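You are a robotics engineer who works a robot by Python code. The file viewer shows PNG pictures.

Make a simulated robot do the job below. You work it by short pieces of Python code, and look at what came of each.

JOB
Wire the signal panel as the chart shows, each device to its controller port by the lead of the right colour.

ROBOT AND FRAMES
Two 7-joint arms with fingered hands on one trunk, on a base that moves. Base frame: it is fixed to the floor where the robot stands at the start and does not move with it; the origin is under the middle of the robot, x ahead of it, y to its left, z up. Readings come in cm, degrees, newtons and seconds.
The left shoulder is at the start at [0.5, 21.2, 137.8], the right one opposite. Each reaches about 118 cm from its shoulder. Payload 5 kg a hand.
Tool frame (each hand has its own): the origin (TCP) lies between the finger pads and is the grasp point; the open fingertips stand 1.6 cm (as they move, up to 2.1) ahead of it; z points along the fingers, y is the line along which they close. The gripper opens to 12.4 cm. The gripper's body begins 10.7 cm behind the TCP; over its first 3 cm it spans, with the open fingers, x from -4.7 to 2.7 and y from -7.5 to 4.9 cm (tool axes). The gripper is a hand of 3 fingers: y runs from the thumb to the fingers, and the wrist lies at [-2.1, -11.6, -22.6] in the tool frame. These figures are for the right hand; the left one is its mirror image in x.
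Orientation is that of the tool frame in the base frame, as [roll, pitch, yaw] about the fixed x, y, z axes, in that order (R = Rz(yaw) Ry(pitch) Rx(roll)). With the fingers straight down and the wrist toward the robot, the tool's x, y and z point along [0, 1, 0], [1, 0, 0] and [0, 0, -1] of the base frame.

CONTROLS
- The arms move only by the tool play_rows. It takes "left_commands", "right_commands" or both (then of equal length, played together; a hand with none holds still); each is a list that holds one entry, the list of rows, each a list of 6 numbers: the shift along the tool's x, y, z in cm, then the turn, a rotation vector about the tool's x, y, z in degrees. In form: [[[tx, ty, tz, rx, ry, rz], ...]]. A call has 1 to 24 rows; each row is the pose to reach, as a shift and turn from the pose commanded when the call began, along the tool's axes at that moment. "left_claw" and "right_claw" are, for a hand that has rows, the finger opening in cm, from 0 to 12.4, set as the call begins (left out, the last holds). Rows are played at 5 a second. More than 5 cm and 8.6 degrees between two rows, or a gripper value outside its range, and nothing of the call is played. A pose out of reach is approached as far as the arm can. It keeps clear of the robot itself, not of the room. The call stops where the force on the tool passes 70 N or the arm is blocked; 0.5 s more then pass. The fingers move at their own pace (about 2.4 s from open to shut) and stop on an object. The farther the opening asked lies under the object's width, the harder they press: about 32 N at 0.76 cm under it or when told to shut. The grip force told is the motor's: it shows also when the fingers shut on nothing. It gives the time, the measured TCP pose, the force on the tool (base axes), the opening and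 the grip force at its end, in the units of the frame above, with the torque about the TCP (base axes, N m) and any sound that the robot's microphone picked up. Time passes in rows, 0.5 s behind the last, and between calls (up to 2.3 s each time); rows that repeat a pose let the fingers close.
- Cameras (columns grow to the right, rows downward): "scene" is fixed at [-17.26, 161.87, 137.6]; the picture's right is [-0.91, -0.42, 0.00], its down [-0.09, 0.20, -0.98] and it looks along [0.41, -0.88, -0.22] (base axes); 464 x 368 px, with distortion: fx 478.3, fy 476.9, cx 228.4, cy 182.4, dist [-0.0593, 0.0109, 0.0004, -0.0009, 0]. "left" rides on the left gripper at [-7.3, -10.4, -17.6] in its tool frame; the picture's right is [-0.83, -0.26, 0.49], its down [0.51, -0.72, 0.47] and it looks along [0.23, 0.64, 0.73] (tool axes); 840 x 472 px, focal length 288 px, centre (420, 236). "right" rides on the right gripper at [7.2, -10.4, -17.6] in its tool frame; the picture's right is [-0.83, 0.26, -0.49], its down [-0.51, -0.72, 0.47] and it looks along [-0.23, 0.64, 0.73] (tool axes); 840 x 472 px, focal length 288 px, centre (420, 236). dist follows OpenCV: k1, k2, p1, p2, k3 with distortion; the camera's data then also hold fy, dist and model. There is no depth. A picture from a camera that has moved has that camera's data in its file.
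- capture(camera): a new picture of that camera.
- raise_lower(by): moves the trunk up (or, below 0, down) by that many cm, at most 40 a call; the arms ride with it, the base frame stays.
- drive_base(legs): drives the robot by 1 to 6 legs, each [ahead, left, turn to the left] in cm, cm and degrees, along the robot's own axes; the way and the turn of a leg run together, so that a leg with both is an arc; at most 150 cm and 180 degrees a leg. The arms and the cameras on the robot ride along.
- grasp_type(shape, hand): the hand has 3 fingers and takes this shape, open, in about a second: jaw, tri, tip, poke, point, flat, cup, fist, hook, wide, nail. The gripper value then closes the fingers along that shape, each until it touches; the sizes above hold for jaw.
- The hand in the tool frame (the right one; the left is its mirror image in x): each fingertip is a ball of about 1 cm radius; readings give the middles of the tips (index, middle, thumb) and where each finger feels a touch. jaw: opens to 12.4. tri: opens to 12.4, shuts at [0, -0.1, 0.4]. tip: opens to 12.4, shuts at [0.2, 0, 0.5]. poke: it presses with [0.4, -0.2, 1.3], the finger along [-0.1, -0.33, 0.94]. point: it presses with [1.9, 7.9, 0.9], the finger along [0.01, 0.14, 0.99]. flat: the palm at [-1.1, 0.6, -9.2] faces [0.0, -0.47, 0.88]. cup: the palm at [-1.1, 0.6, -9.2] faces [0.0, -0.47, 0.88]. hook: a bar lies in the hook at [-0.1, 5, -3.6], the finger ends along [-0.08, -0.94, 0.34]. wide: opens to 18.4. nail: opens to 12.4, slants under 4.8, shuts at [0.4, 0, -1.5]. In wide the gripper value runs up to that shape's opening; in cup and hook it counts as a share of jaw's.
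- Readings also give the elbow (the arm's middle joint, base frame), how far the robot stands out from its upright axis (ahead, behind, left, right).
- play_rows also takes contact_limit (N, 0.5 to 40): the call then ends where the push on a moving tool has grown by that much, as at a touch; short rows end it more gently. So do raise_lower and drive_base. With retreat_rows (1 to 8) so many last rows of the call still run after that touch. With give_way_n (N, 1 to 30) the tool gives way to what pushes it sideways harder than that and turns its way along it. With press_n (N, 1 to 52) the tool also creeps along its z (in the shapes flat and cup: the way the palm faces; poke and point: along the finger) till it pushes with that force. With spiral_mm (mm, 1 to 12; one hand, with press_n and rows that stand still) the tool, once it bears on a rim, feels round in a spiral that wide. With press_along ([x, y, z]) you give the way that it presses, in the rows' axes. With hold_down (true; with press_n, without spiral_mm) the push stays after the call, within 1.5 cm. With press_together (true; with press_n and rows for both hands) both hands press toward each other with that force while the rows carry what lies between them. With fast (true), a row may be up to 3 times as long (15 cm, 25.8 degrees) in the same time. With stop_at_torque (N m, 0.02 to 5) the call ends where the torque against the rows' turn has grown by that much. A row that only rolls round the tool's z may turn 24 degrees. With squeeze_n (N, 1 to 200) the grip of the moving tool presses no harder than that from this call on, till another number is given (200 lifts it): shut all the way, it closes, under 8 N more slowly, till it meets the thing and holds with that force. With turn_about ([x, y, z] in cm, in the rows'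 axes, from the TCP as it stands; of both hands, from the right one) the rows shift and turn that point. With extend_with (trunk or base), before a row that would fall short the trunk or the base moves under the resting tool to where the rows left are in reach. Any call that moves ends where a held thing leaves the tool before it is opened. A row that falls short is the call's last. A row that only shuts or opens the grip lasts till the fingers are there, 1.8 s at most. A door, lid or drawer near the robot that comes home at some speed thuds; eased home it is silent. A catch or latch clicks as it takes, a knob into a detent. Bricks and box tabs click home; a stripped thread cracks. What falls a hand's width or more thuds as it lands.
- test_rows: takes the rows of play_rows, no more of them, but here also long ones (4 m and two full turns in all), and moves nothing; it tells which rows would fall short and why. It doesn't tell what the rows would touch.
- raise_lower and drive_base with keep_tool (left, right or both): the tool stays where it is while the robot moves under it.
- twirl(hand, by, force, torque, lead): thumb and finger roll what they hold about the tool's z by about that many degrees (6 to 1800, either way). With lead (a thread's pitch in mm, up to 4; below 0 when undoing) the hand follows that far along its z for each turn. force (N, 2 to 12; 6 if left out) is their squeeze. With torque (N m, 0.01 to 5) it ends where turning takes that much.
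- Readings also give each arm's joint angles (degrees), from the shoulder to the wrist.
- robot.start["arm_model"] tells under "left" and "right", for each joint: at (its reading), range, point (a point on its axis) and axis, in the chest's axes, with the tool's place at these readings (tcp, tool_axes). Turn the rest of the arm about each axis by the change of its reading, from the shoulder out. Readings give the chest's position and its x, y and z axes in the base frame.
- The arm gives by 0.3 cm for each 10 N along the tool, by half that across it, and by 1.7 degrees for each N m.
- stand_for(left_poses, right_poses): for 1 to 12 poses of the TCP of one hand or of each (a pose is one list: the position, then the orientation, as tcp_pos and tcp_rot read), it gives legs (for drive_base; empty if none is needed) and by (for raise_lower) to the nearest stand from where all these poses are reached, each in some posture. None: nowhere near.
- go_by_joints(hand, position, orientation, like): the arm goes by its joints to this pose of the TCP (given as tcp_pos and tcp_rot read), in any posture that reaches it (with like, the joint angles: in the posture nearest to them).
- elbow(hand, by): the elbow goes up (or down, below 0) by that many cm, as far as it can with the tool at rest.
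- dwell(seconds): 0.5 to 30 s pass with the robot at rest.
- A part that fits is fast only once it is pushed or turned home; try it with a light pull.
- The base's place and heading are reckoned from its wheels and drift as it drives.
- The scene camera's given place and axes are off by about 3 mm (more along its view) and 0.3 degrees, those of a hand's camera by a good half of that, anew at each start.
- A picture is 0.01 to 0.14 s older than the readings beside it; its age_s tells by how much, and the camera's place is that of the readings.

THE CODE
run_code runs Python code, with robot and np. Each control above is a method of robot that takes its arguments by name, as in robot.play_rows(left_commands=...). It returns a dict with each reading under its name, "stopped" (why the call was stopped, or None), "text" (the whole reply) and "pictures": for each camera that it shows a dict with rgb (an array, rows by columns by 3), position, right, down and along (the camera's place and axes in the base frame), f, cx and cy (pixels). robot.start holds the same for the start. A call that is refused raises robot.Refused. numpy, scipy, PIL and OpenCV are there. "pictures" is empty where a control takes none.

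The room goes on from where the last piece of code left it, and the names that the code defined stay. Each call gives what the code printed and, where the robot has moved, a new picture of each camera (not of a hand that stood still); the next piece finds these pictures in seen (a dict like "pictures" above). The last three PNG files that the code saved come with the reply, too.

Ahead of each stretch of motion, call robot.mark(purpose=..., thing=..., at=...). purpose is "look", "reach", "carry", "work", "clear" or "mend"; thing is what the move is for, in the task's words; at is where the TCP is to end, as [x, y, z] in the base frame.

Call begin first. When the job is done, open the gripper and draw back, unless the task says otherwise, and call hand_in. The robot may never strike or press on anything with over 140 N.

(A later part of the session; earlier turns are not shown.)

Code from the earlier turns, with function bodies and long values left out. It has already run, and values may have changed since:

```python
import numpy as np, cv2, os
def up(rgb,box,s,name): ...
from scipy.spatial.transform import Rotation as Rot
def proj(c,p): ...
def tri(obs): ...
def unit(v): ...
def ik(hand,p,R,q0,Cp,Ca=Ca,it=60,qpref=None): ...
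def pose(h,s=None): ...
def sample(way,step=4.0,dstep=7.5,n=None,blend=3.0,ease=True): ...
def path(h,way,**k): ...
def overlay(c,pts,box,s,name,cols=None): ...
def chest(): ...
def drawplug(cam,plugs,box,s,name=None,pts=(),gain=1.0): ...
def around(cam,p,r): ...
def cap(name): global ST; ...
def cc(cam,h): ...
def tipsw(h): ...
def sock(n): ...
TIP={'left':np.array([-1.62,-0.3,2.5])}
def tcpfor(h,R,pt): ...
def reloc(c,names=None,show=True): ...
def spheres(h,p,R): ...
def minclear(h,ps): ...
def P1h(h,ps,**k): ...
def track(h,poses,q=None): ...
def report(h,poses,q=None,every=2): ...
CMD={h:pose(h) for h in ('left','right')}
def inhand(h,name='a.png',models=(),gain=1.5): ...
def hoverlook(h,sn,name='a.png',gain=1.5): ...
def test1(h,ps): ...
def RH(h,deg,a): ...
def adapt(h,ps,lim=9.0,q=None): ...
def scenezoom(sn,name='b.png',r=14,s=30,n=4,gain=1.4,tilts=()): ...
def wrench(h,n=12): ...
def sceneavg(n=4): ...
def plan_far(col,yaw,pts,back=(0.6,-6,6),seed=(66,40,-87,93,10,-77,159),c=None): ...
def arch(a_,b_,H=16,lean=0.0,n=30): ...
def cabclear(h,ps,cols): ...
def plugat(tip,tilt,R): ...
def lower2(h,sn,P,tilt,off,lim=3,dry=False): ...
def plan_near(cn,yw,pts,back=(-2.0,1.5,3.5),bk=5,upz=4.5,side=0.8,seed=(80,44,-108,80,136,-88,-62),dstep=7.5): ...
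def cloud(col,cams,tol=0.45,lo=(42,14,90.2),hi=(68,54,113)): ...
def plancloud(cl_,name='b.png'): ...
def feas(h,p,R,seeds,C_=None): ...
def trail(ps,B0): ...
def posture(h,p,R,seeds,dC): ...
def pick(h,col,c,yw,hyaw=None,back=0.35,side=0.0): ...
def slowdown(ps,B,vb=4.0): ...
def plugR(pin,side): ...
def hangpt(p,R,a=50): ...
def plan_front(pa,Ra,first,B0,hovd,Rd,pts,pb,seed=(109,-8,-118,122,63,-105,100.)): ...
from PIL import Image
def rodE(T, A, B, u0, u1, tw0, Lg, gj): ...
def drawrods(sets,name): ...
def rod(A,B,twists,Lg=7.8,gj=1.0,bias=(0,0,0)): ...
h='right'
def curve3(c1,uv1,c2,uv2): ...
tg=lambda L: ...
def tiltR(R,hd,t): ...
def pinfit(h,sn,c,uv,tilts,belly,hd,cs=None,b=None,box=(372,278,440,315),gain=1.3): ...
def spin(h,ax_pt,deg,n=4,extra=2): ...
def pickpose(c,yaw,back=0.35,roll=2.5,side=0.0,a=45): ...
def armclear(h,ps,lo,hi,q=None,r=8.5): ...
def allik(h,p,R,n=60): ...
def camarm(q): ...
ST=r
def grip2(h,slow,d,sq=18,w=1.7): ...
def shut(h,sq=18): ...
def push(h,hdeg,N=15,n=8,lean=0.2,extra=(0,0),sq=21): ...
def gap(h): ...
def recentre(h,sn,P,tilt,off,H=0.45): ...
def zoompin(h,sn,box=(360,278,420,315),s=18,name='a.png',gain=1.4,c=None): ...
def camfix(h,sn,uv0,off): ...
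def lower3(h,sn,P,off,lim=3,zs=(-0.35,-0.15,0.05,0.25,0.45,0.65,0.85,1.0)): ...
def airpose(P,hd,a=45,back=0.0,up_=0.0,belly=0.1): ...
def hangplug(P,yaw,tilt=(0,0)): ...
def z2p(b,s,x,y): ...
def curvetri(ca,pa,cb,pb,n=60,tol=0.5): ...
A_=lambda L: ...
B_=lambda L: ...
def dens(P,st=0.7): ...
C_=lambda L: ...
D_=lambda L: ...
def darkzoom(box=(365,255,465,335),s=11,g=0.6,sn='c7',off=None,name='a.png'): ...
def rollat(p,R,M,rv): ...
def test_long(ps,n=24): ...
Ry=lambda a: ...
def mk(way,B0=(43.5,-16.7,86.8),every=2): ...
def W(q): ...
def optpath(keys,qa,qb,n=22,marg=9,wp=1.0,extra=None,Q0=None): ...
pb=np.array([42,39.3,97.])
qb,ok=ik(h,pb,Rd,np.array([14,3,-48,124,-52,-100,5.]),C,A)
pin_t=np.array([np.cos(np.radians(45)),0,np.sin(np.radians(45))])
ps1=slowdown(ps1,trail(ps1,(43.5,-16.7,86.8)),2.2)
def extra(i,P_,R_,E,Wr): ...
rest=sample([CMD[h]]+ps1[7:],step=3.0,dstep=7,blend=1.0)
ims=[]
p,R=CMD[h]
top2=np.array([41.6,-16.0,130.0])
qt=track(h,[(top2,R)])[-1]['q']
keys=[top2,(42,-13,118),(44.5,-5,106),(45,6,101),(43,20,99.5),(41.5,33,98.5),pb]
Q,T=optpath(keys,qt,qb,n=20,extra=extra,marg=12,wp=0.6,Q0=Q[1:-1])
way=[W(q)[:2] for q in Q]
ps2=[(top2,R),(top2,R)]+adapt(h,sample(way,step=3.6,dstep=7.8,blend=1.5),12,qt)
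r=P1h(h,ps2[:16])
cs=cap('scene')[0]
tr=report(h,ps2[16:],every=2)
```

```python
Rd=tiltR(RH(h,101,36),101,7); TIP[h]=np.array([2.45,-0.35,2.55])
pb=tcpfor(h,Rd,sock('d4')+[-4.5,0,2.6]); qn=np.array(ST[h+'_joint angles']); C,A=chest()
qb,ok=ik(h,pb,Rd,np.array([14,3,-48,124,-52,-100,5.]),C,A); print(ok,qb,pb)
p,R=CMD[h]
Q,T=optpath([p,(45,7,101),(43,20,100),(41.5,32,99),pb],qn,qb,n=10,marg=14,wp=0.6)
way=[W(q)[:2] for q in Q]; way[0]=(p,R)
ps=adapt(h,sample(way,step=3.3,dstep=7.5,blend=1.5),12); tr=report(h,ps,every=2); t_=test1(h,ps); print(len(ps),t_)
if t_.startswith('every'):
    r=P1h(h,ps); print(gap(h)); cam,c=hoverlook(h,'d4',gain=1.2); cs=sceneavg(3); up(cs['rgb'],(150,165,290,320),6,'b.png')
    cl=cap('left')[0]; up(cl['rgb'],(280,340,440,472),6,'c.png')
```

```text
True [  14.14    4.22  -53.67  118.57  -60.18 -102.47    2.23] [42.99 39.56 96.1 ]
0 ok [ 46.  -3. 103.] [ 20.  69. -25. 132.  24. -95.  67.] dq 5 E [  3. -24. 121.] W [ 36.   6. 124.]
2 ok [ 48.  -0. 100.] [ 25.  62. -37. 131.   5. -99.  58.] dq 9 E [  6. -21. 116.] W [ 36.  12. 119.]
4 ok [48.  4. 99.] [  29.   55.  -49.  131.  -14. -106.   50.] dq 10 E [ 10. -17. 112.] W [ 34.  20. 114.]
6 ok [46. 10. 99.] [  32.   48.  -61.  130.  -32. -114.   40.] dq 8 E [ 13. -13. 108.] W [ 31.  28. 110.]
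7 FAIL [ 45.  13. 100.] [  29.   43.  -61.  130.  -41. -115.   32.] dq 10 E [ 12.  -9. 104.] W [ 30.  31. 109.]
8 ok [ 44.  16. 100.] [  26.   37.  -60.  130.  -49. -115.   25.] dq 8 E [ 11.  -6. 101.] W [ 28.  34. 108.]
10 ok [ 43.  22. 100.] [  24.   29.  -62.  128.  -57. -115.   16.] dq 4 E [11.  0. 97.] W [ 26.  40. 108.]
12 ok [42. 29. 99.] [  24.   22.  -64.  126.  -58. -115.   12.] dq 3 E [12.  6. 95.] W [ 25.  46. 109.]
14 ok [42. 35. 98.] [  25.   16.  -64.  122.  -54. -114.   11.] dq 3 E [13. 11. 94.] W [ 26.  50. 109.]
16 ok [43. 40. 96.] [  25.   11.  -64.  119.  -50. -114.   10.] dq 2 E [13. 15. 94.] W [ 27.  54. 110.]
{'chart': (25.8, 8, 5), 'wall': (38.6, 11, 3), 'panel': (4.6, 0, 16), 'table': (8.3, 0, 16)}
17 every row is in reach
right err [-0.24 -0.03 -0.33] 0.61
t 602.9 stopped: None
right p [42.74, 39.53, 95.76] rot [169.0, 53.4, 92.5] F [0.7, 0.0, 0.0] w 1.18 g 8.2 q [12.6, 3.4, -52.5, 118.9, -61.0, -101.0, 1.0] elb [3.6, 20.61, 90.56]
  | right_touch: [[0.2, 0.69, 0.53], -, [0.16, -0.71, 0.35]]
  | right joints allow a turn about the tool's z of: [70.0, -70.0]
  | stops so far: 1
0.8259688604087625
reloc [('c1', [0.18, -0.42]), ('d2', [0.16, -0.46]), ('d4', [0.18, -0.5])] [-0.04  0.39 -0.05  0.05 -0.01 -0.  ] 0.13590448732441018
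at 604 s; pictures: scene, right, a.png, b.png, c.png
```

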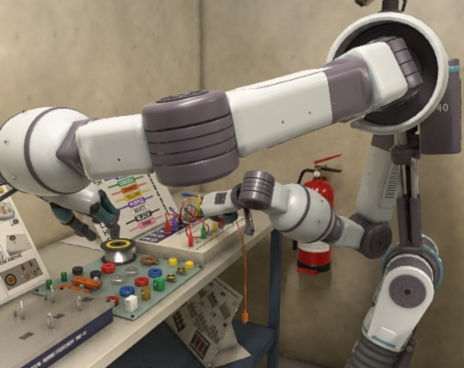

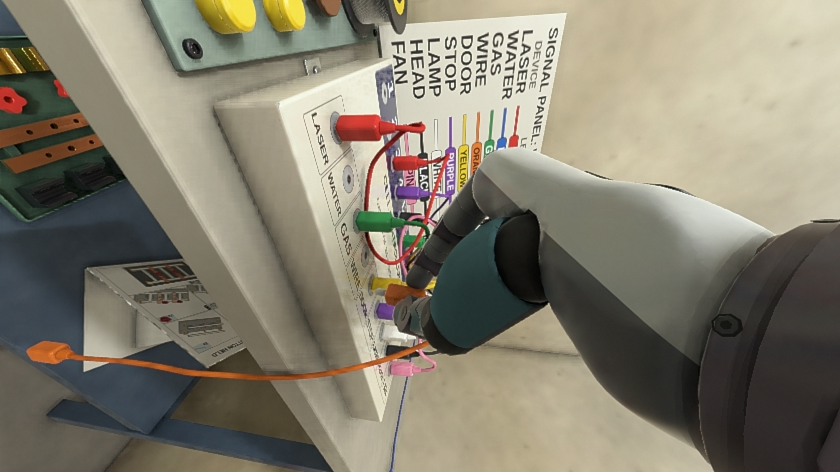

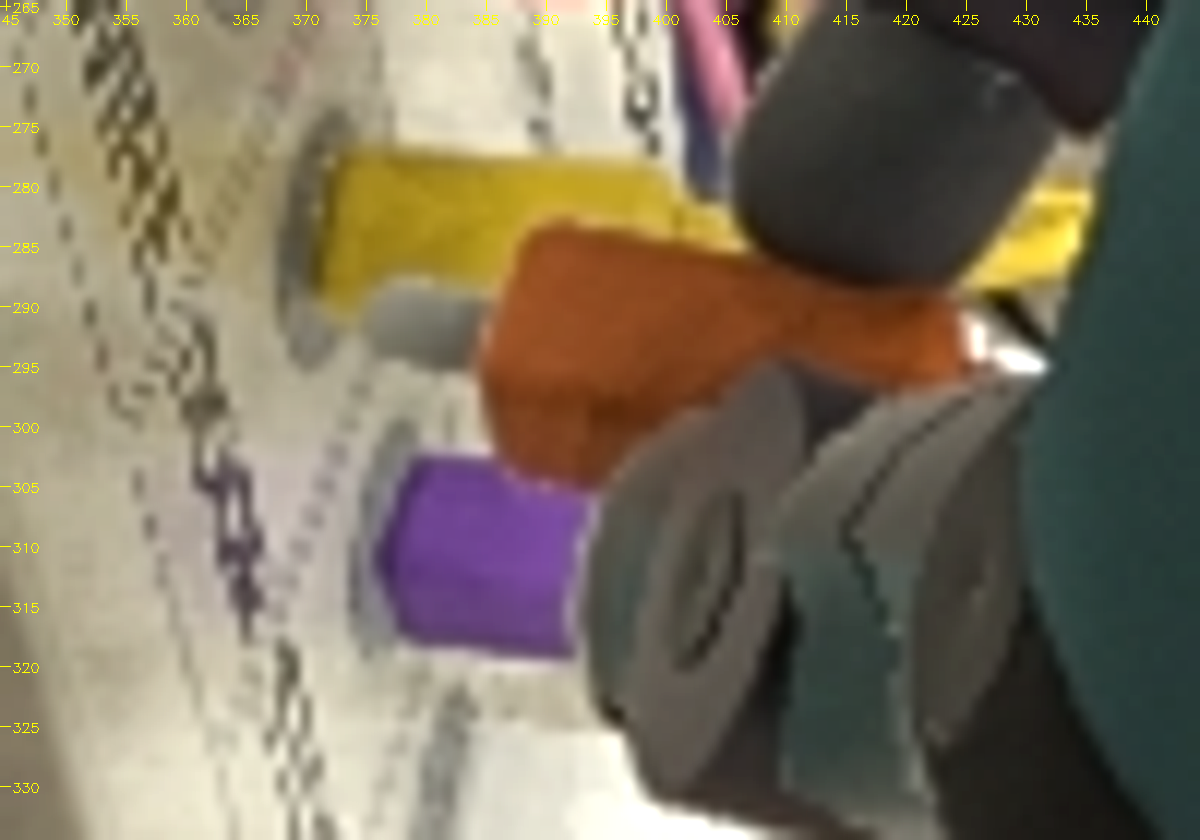

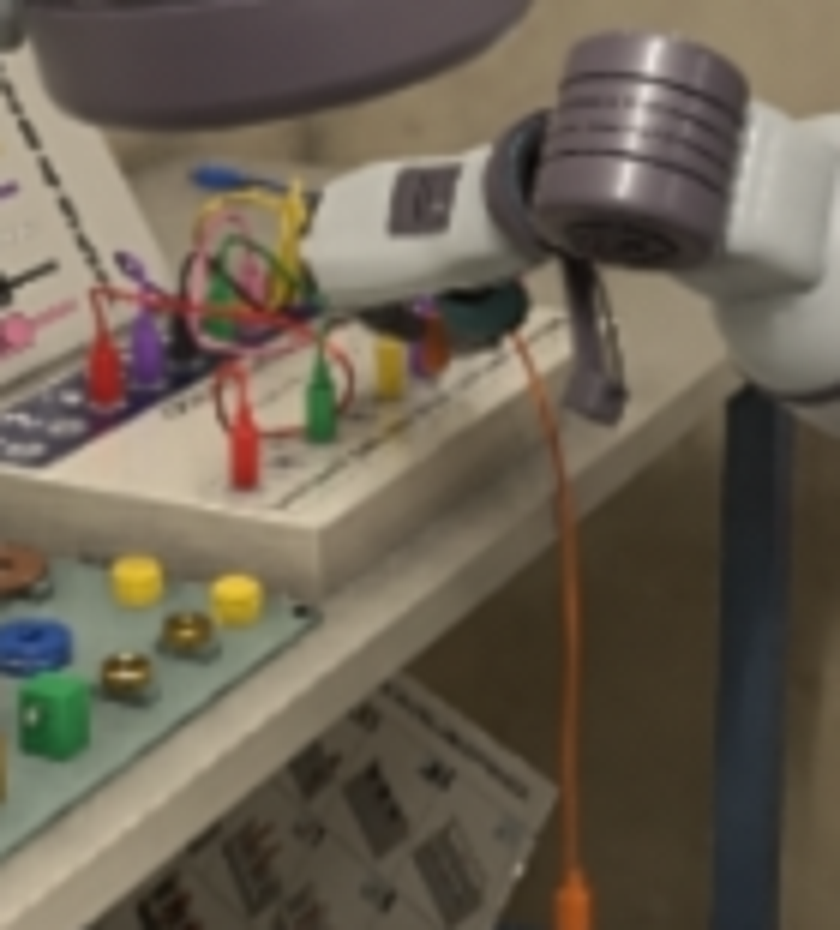

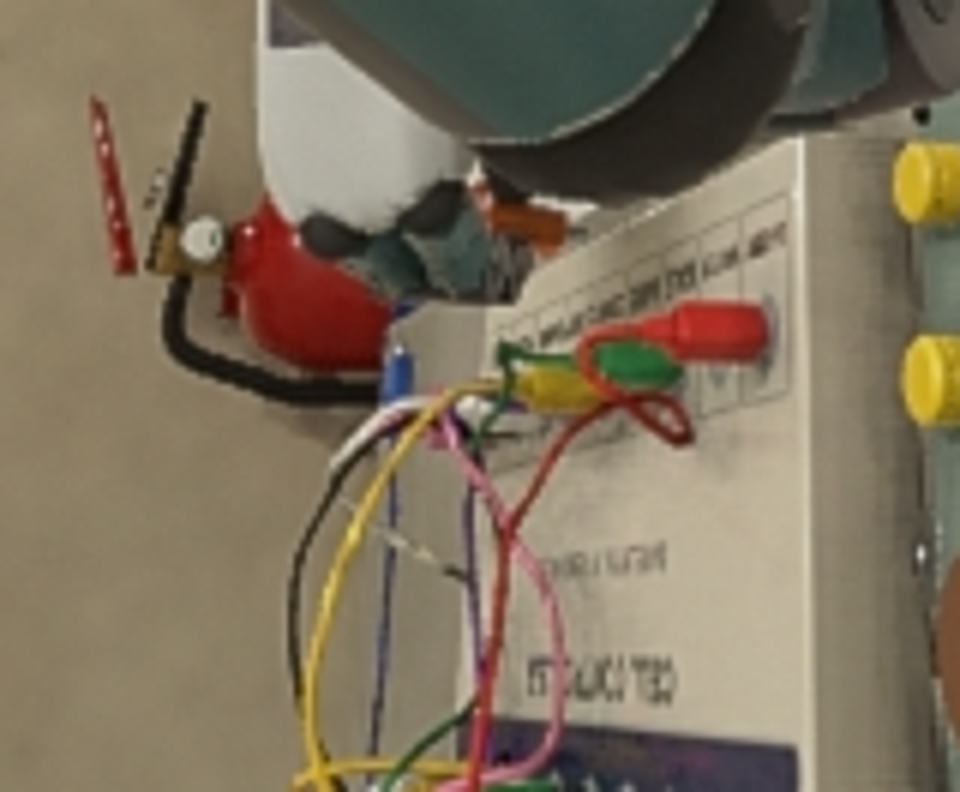

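```python
off=c['position']-cc(cam,h)['position']
Image.fromarray(np.clip(overlay(c,[sock('d4')+[0,0,z] for z in range(5)],(335,195,455,315),9,None)*1.2,0,255).astype(np.uint8)).save('c.png')
cs=sceneavg(6); p,R=pose(h); P0=p+R@TIP[h]+off
ims=[np.asarray(cap('left')[0]['rgb']).astype(float) for _ in range(4)]; cl=dict(cc(cap('left')[0],'left')); cl['rgb']=np.mean(ims,0).astype(np.uint8)
# tie the left camera to the red plug in LASER
uv=proj(cl,sock('d1')); print(uv,z2p((280,340),6,768,330)); D=(sock('d1')-cl['position'])@cl['along']; u0=z2p((280,340),6,769,330)
cl['position']=cl['position']+(uv[0]-u0[0])*D/288*np.array(cl['right'])+(uv[1]-u0[1])*D/288*np.array(cl['down'])
bl=around(cl,P0+[0,0,2],16); bs=around(cs,P0+[0,0,2],12)
Image.fromarray(np.hstack([np.clip(overlay(cl,[P0],bl,21,None)*1.4,0,255).astype(np.uint8),np.clip(overlay(cs,[P0],bs,28,None)*1.6,0,255).astype(np.uint8)])).save('b.png'); print(bl,bs,P0-sock('d4'))
```

```text
[407.62 394.15] (407.58333333333337, 394.5833333333333)
(354, 360, 386, 392) (210, 211, 234, 235) [-4.81  0.36  2.21]
at 605 s; pictures: c.png, b.png
```

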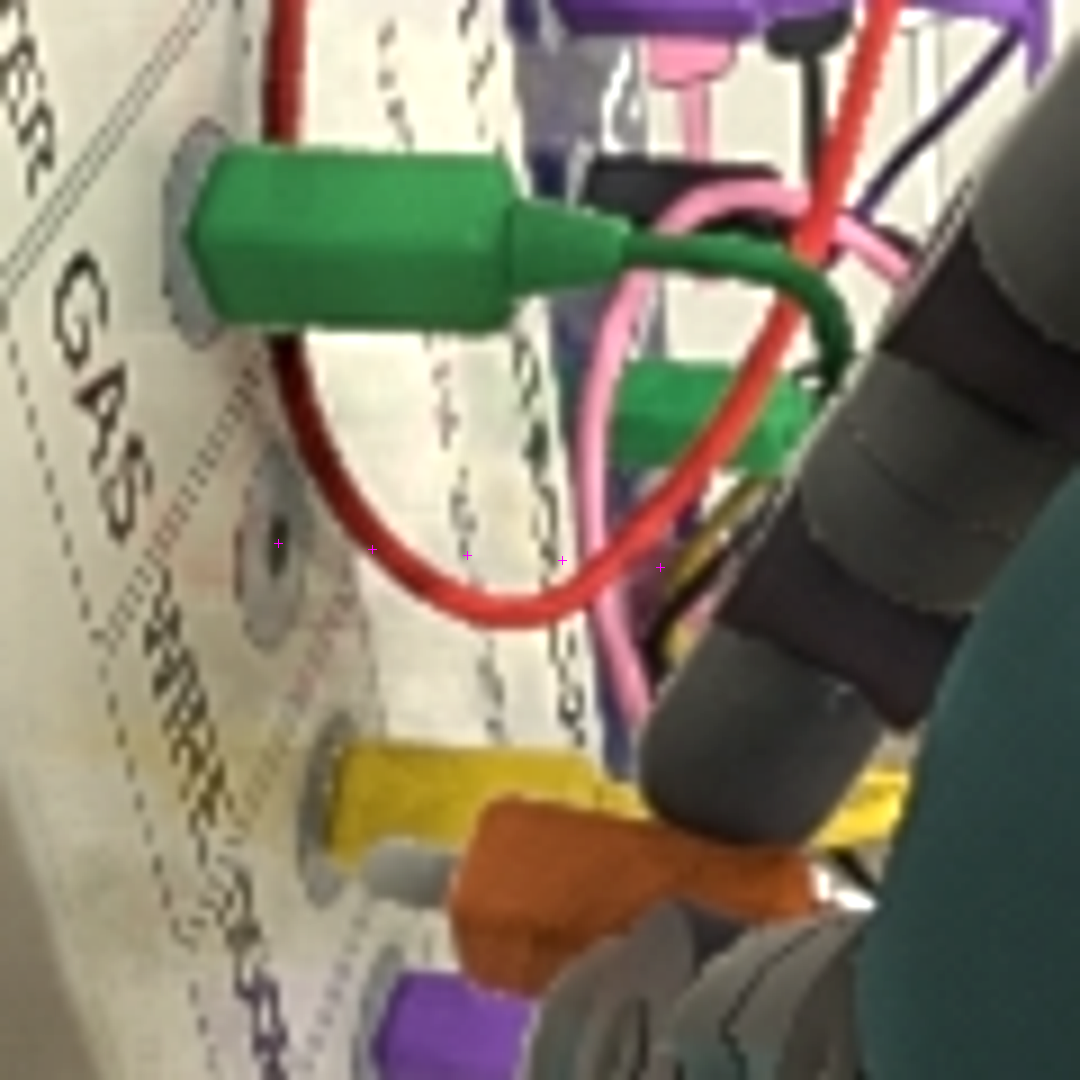

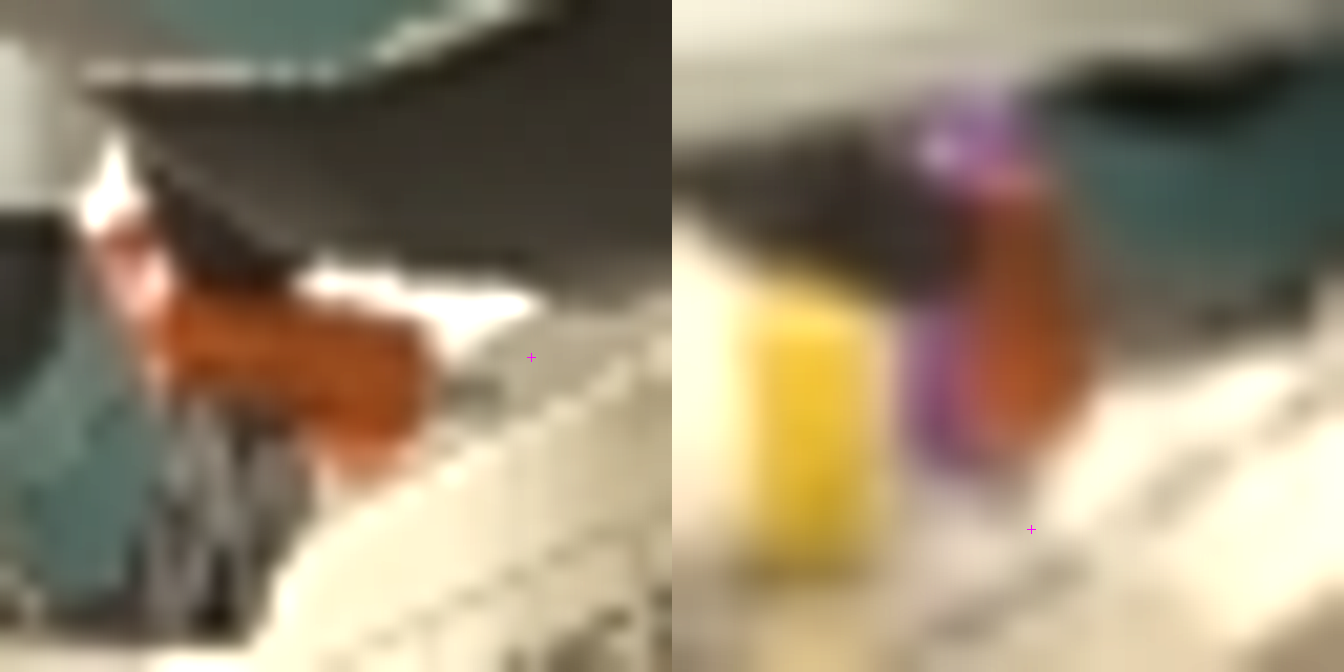

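```python
Pt,e=tri([(c,375.2,291.0),(cl,*z2p(bl,21,505,396))]); print(Pt-sock('d4'),e)
t=np.array(tipsw(h))+off; m=(t[0]+t[2])/2; print('tips',t[[0,2]]-sock('d4'),'mid',m-sock('d4'))
def fit3(Pt,tilts,cams):
    rows=[]
    for tl_ in tilts:
        mods=[plugat(Pt,tl_,pose(h)[1])]; rows.append(np.hstack([cv2.resize(drawplug(cm,mods,bx,s_,None,gain=g),None,fx=1,fy=1)[:384] for cm,bx,s_,g in cams]))
        ax=unit(np.array([np.tan(np.radians(tl_[0])),np.tan(np.radians(tl_[1])),1.])); v=m-Pt; print(tl_,'along',round(v@ax,2),'mid off axis',v-ax*(v@ax))
    Image.fromarray(np.vstack(rows)).save('a.png')
fit3(Pt,[(-6,-2),(-8,2),(-6,-8)],[(c,(370,278,434,310),12,1.4),(cl,(356,368,384,388),20,1.4)])
```

```text
[-4.47  0.21  2.37] [0.06, 0.06]
tips [[-3.5   1.03  5.34]
 [-6.28  0.55  5.19]] mid [-4.89  0.79  5.27]
(-6, -2) along 2.91 mid off axis [-0.12  0.68  0.01]
(-8, 2) along 2.95 mid off axis [-0.01  0.47 -0.02]
(-6, -8) along 2.82 mid off axis [-0.13  0.97  0.12]
at 605 s; pictures: a.png
```

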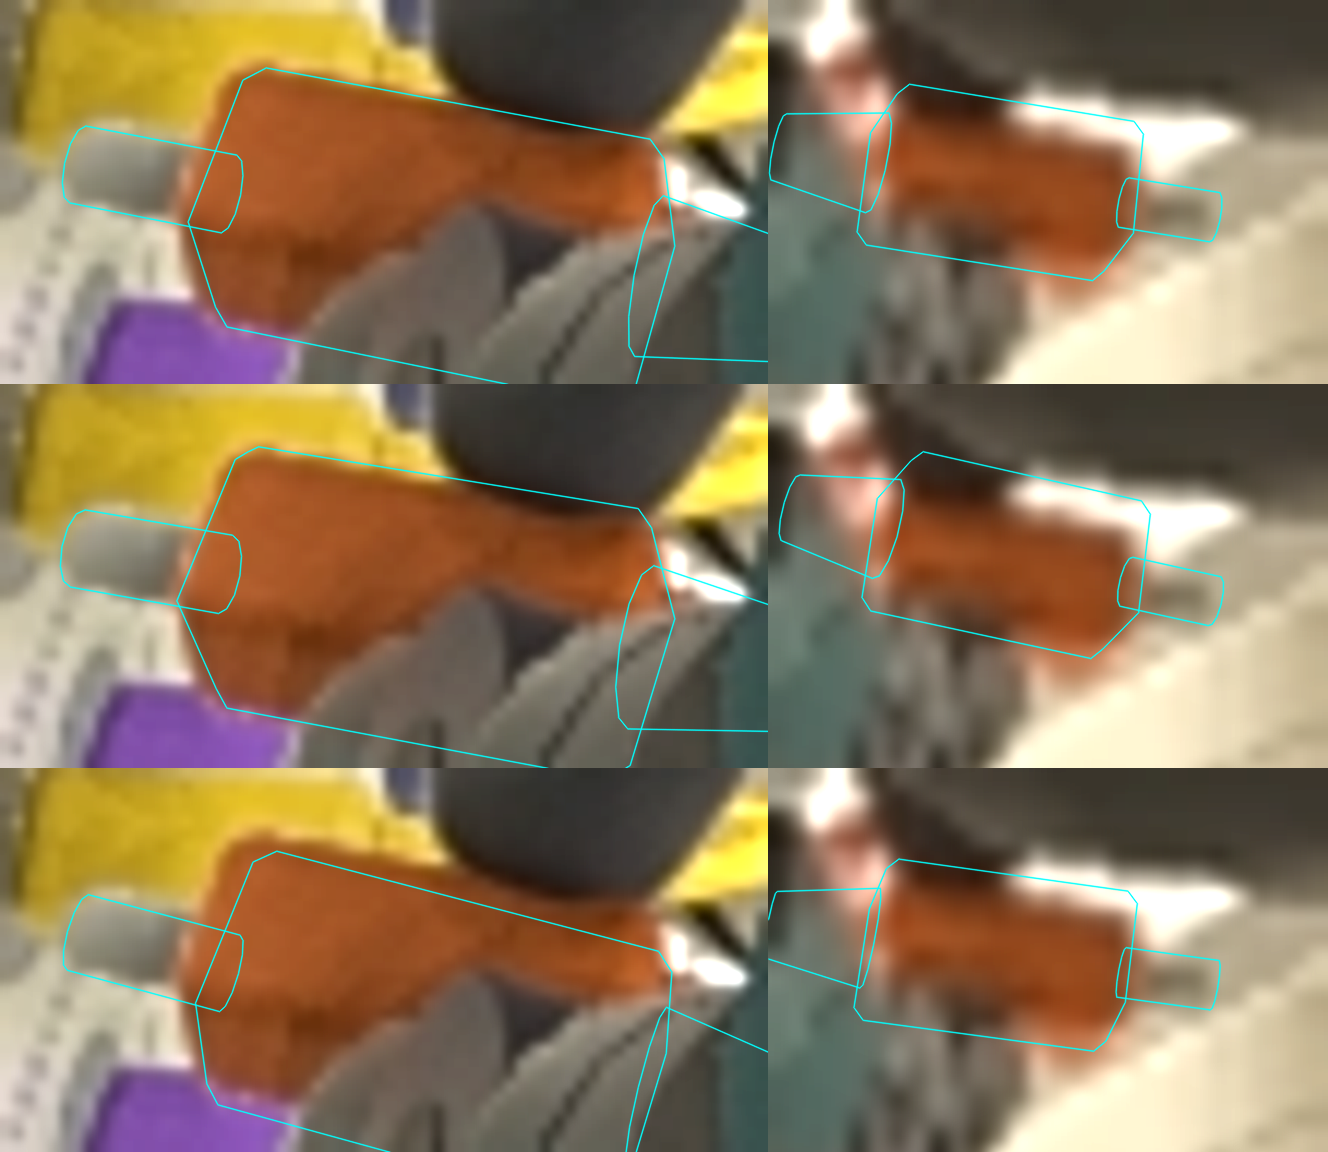

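```python
p,R=pose(h); TIP[h]=R.T@(Pt-off-p); print(TIP[h])
R2=Rot.from_rotvec(np.radians([-2,1.0,0])).as_matrix()@R
ps=path(h,[(tcpfor(h,R2,sock('d4')+np.array(q)-off),R2) for q in [(-2.6,0,1.2),(0,0,0.75)]],step=1.0,blend=0.6); print(len(ps),test1(h,ps),minclear(h,ps))
r=P1h(h,ps,contact_limit=4); print(gap(h))
def leftcam(n=4):
    ims=[np.asarray(cap('left')[0]['rgb']).astype(float) for _ in range(n)]; c_=dict(cl); c_['rgb']=np.mean(ims,0).astype(np.uint8); return c_
c0=zoompin(h,'d4',box=(358,274,428,314),s=15,gain=1.4); cl=leftcam(); bl=around(cl,sock('d4')+[0,0,2],16); cs=sceneavg(4); bs=around(cs,sock('d4')+[0,0,2],12)
S=[sock('d4')+[0,0,z] for z in range(5)]
Image.fromarray(np.hstack([np.clip(overlay(cl,S,bl,21,None)*1.4,0,255).astype(np.uint8),np.clip(overlay(cs,S,bs,28,None)*1.6,0,255).astype(np.uint8)])).save('b.png')
```

```text
[ 2.23 -0.02  2.65]
6 every row is in reach {'chart': (22.2, 11, 5), 'wall': (39.3, 11, 5), 'panel': (2.4, 0, 5), 'table': (6.4, 0, 5)}
right err [-0.24  0.11  0.41] 0.5
t 607.7 stopped: stopped in row 6 (right hand): the force on the tool changed by as much as was asked; the commanded pose now lies on the row's line, as far along as the tool got
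right p [47.02, 39.54, 94.53] rot [170.4, 55.1, 93.3] F [-2.2, 0.6, 1.4] w 0.85 g 18.1 q [15.4, 2.1, -49.8, 112.9, -58.8, -98.3, 1.2] elb [6.09, 21.74, 91.14]
  | right_touch: [[0.28, 0.65, 0.46], -, [0.08, -0.68, 0.36]]
  | right joints allow a turn about the tool's z of: [100.0, -80.0]
  | stops so far: 1
  | stopped in row 6 (right hand): the force on the tool changed by as much as was asked; the commanded pose now lies on the row's line, as far along as the tool got
0.731629550286788
at 609 s; pictures: scene, right, a.png, b.png
```

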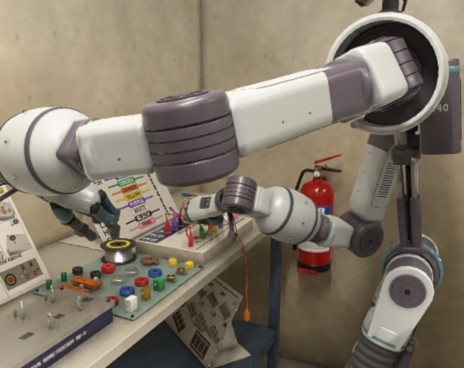

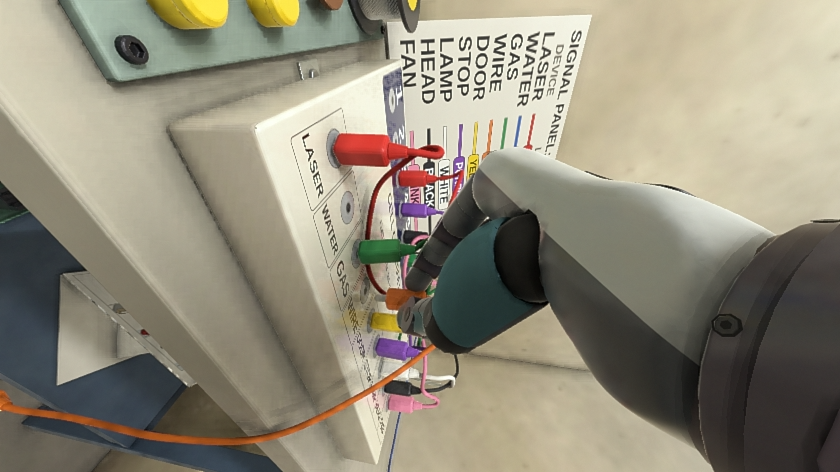

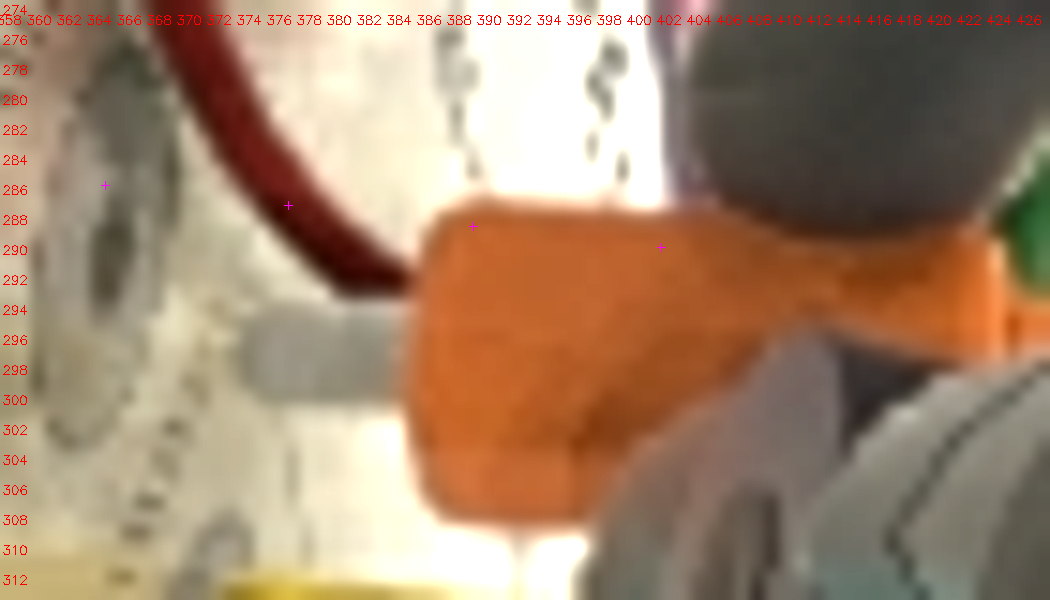

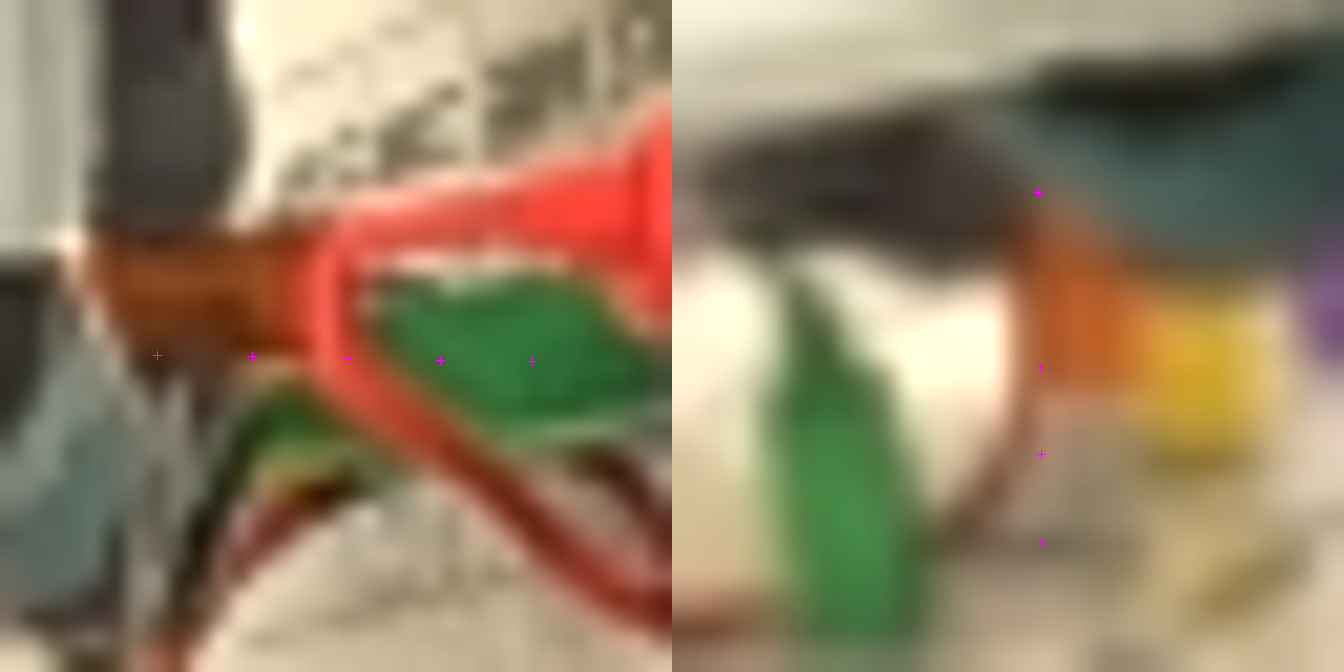

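```python
ims=[np.asarray(cap(h)[0]['rgb']).astype(float) for _ in range(3)]; c0=dict(cc(cap(h)[0],h)); c0['rgb']=np.mean(ims,0).astype(np.uint8); c=reloc(c0); off=c['position']-c0['position']
im=overlay(c,[sock('d3')+[0,0,z] for z in range(6)]+[sock('d4')+[0,0,z] for z in range(6)],(345,205,465,315),9,None); Image.fromarray((255*(im/255.)**0.7).astype(np.uint8)).save('a.png')
cs=sceneavg(6); Image.fromarray(np.clip(overlay(cs,[sock('d3')+[0,0,z] for z in range(6)],(175,200,235,255),16,None)*1.4,0,255).astype(np.uint8)).save('b.png')
Image.fromarray(np.clip(overlay(cl,[sock('d3')+[0,0,z] for z in range(6)],(335,375,415,445),13,None)*1.3,0,255).astype(np.uint8)).save('c.png')
S,rr=spheres(h,*pose(h)); print(np.round(np.c_[S+off-sock('d3'),rr][:17],1)); print(ST[h+'_touch'],np.array(tipsw(h))+off-sock('d3'))
```

```text
reloc [('c1', [-0.12, -0.4]), ('d2', [-0.07, -0.41])] [ 0.08  0.39 -0.01  0.03 -0.04  0.04] 0.05404585667150741
[[-2.9 -3.6  4.1  1.2]
 [-4.3 -2.   5.3  1.4]
 [-5.1 -0.8  6.1  1.2]
 [-5.7  0.4  7.   1.5]
 [-6.6  3.1  8.9  2. ]
 [-7.5  5.9 10.9  2.3]
 [ 1.7 -2.7  4.3  1.2]
 [ 2.5 -1.   5.3  1.3]
 [ 3.1  1.4  6.6  1.3]
 [ 2.4  3.7  8.   1.4]
 [ 1.4  5.6  9.3  1.8]
 [ 4.5  0.1  8.1  1.3]
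 [ 2.5 -0.2  8.   1.1]
 [ 0.6 -0.5  7.8  1.2]
 [-2.2  0.9  8.8  1. ]
 [ 2.8  2.4 10.   1.4]
 [ 1.4  4.1 11.5  1.8]]
[[0.28, 0.65, 0.46], None, [0.08, -0.68, 0.36]] [[ 0.68 -2.79  4.  ]
 [-2.37  2.13  9.54]
 [-1.96 -3.4   4.31]]
at 613 s; pictures: a.png, b.png, c.png
```

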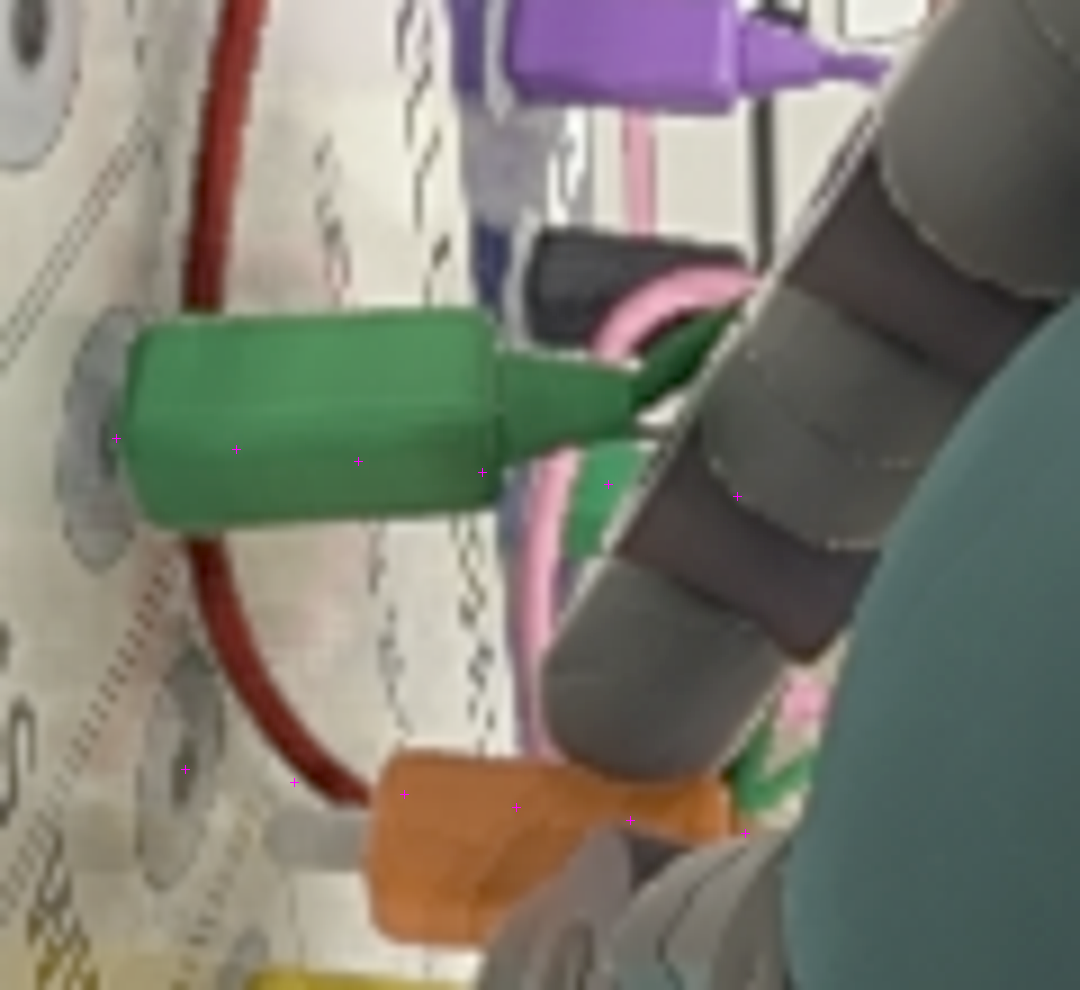

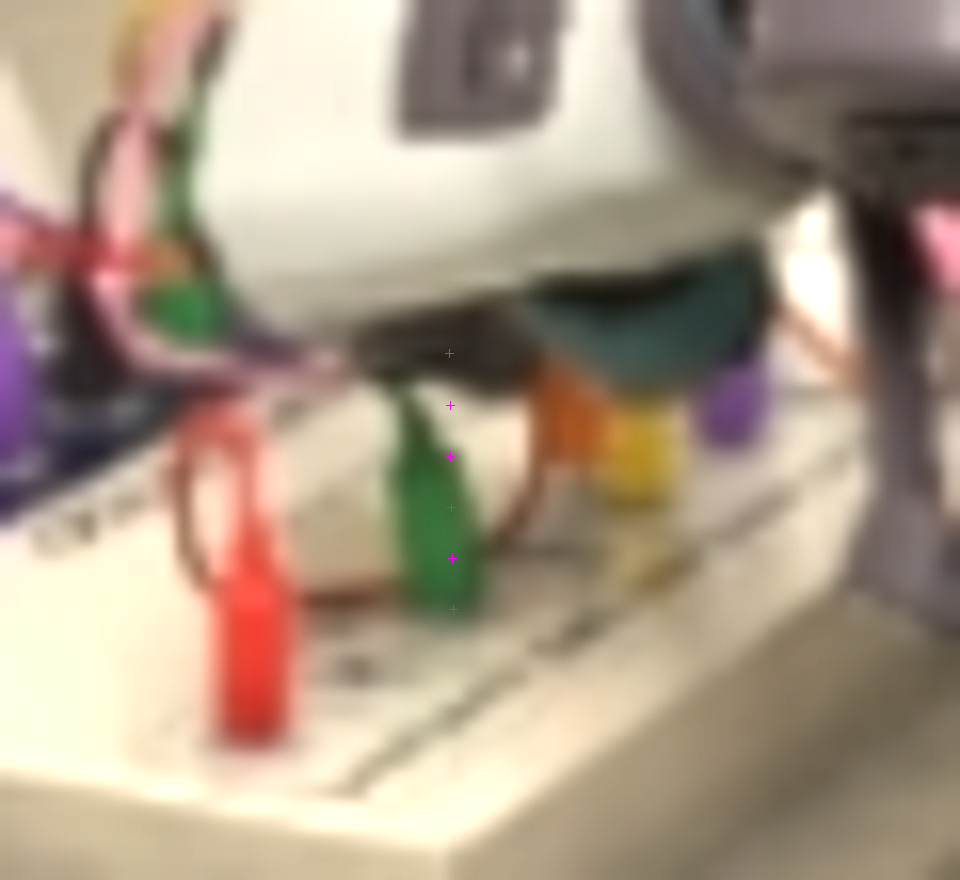

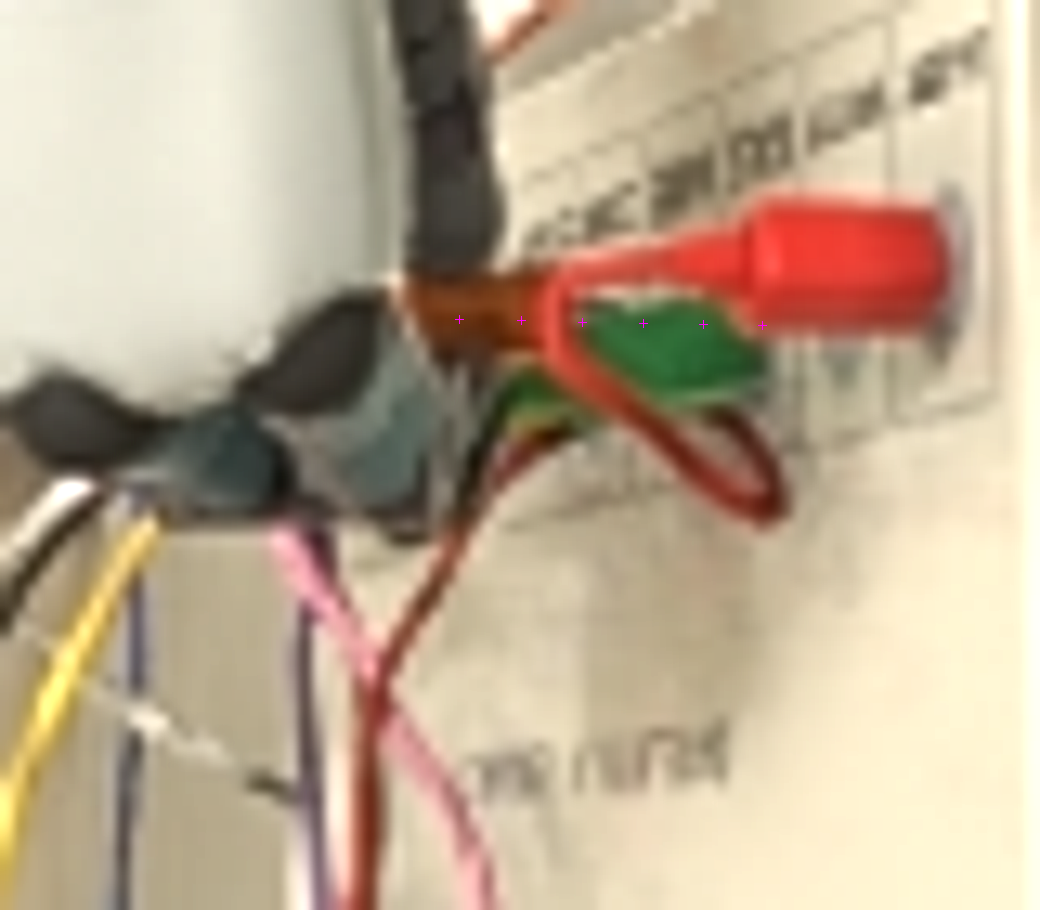

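```python
c=camfix(h,'d4',(364.4,290.2),off); cs,b=scenezoom('d4',n=4)
o_,off=pinfit(h,'d4',c,(374.0,297.0),[(1,5),(3,3),(-1,7)],[0.65,0.65,0.65],101,cs,b,box=(358,276,430,313),gain=1.4)
Image.fromarray(np.vstack([drawplug(cl,[plugat(sock('d4')+o_[i],tl_,pose(h)[1])],(bl[0],bl[1]+6,bl[2],bl[3]-8),20,None,gain=1.4) for i,tl_ in enumerate([(1,5),(3,3),(-1,7)])])).save('c.png')
```

```text
(1, 5) 0.65 pin [-0.46 -0.13  0.92] len 3.30 miss [ 0.07  0.06 -0.01]
(3, 3) 0.65 pin [-0.56 -0.01  0.97] len 3.24 miss [ 0.08  0.07 -0.01]
(-1, 7) 0.65 pin [-0.35 -0.26  0.87] len 3.36 miss [ 0.07  0.06 -0.01]
mid [-0.6   0.73  4.21] off [0.11 0.41 0.04]
at 616 s; pictures: a.png, b.png, c.png
```

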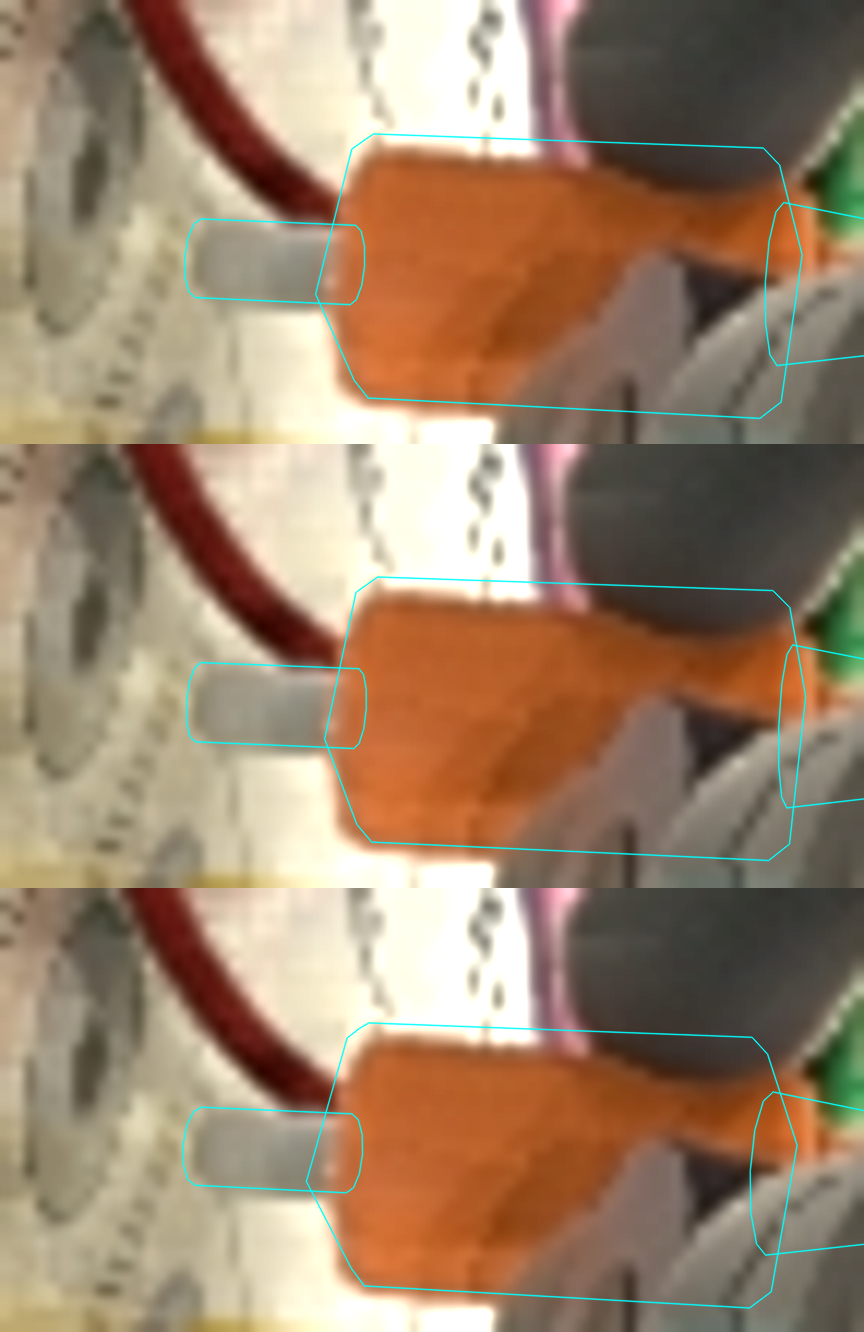

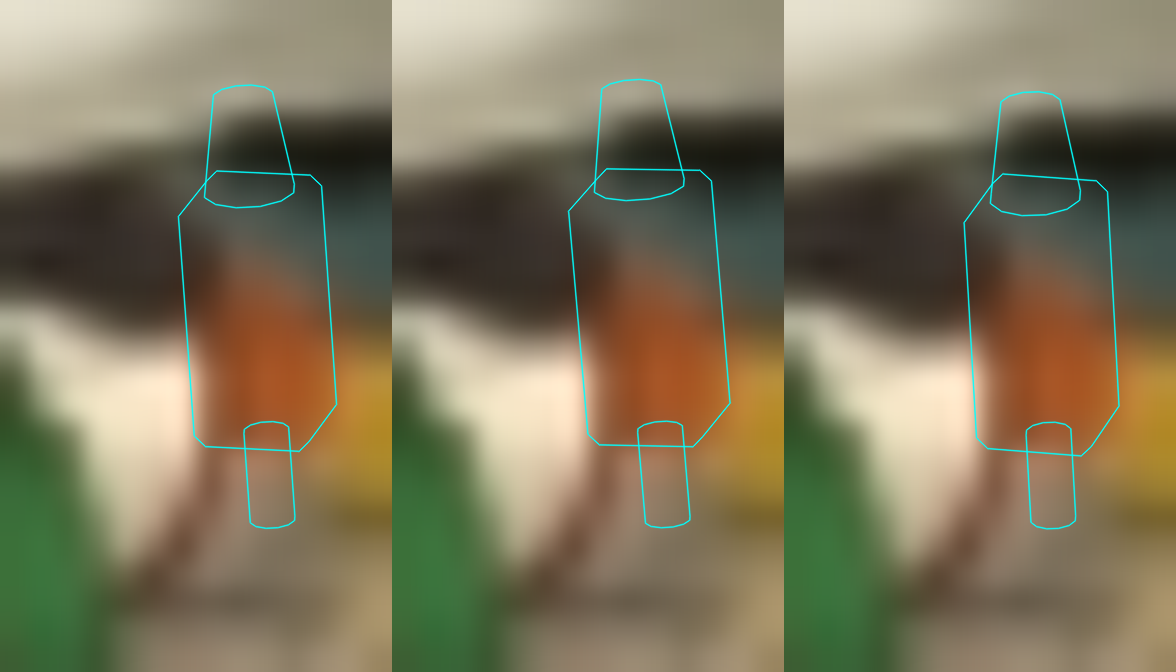

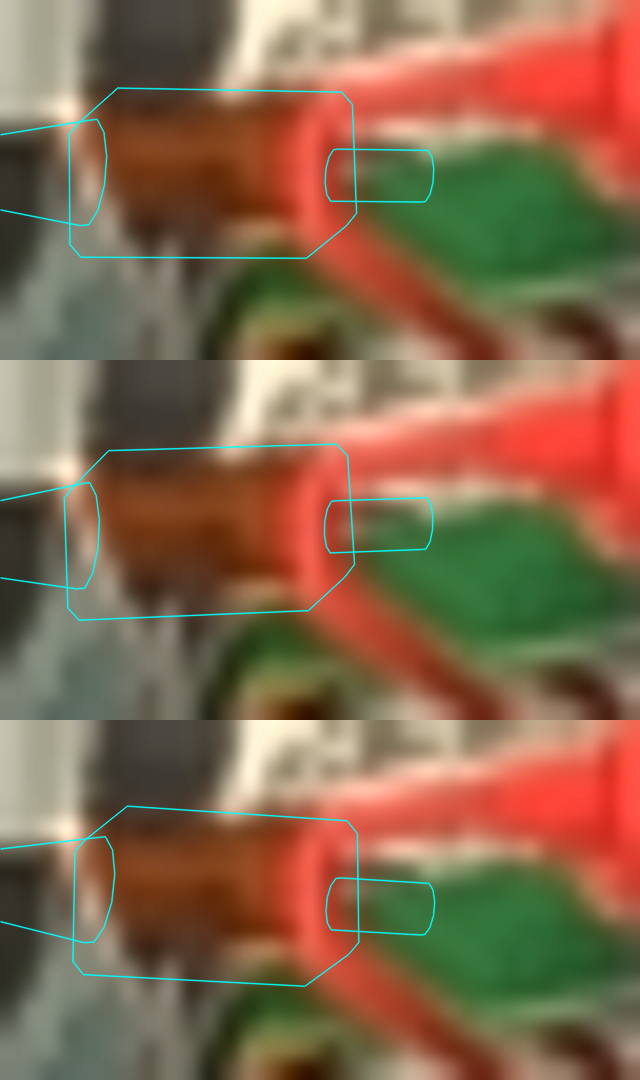

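```python
robot.mark(purpose='work',thing='orange lead plug into WIRE socket',at=[47.3,39.5,92.4])
r=recentre(h,'d4',np.array([-0.6,0.03,0.98]),(5.5,3.5),off,H=0.35); print(gap(h))
c0=zoompin(h,'d4',box=(358,274,428,314),s=15,gain=1.4); cs,b=scenezoom('d4',n=4,r=16,s=26)
```

```text
every row is in reach {'chart': (22.6, 11, 0), 'wall': (39.6, 11, 0), 'panel': (2.0, 0, 1), 'table': (5.9, 0, 1)}
right err [-0.08  0.1   0.07] 0.3
t 616.4 stopped: None
right p [47.19, 39.39, 94.01] rot [160.9, 51.6, 85.9] F [-3.4, 1.1, 1.2] w 0.68 g 17.8 q [14.0, 3.9, -50.3, 113.7, -60.4, -94.6, 8.0] elb [4.56, 20.03, 90.83]
  | right_touch: [[0.14, 0.63, 0.51], -, [-0.06, -0.7, 0.41]]
  | right joints allow a turn about the tool's z of: [100.0, -90.0]
  | stops so far: 1
0.8873690446494713
at 616 s; pictures: scene, right, a.png, b.png
```

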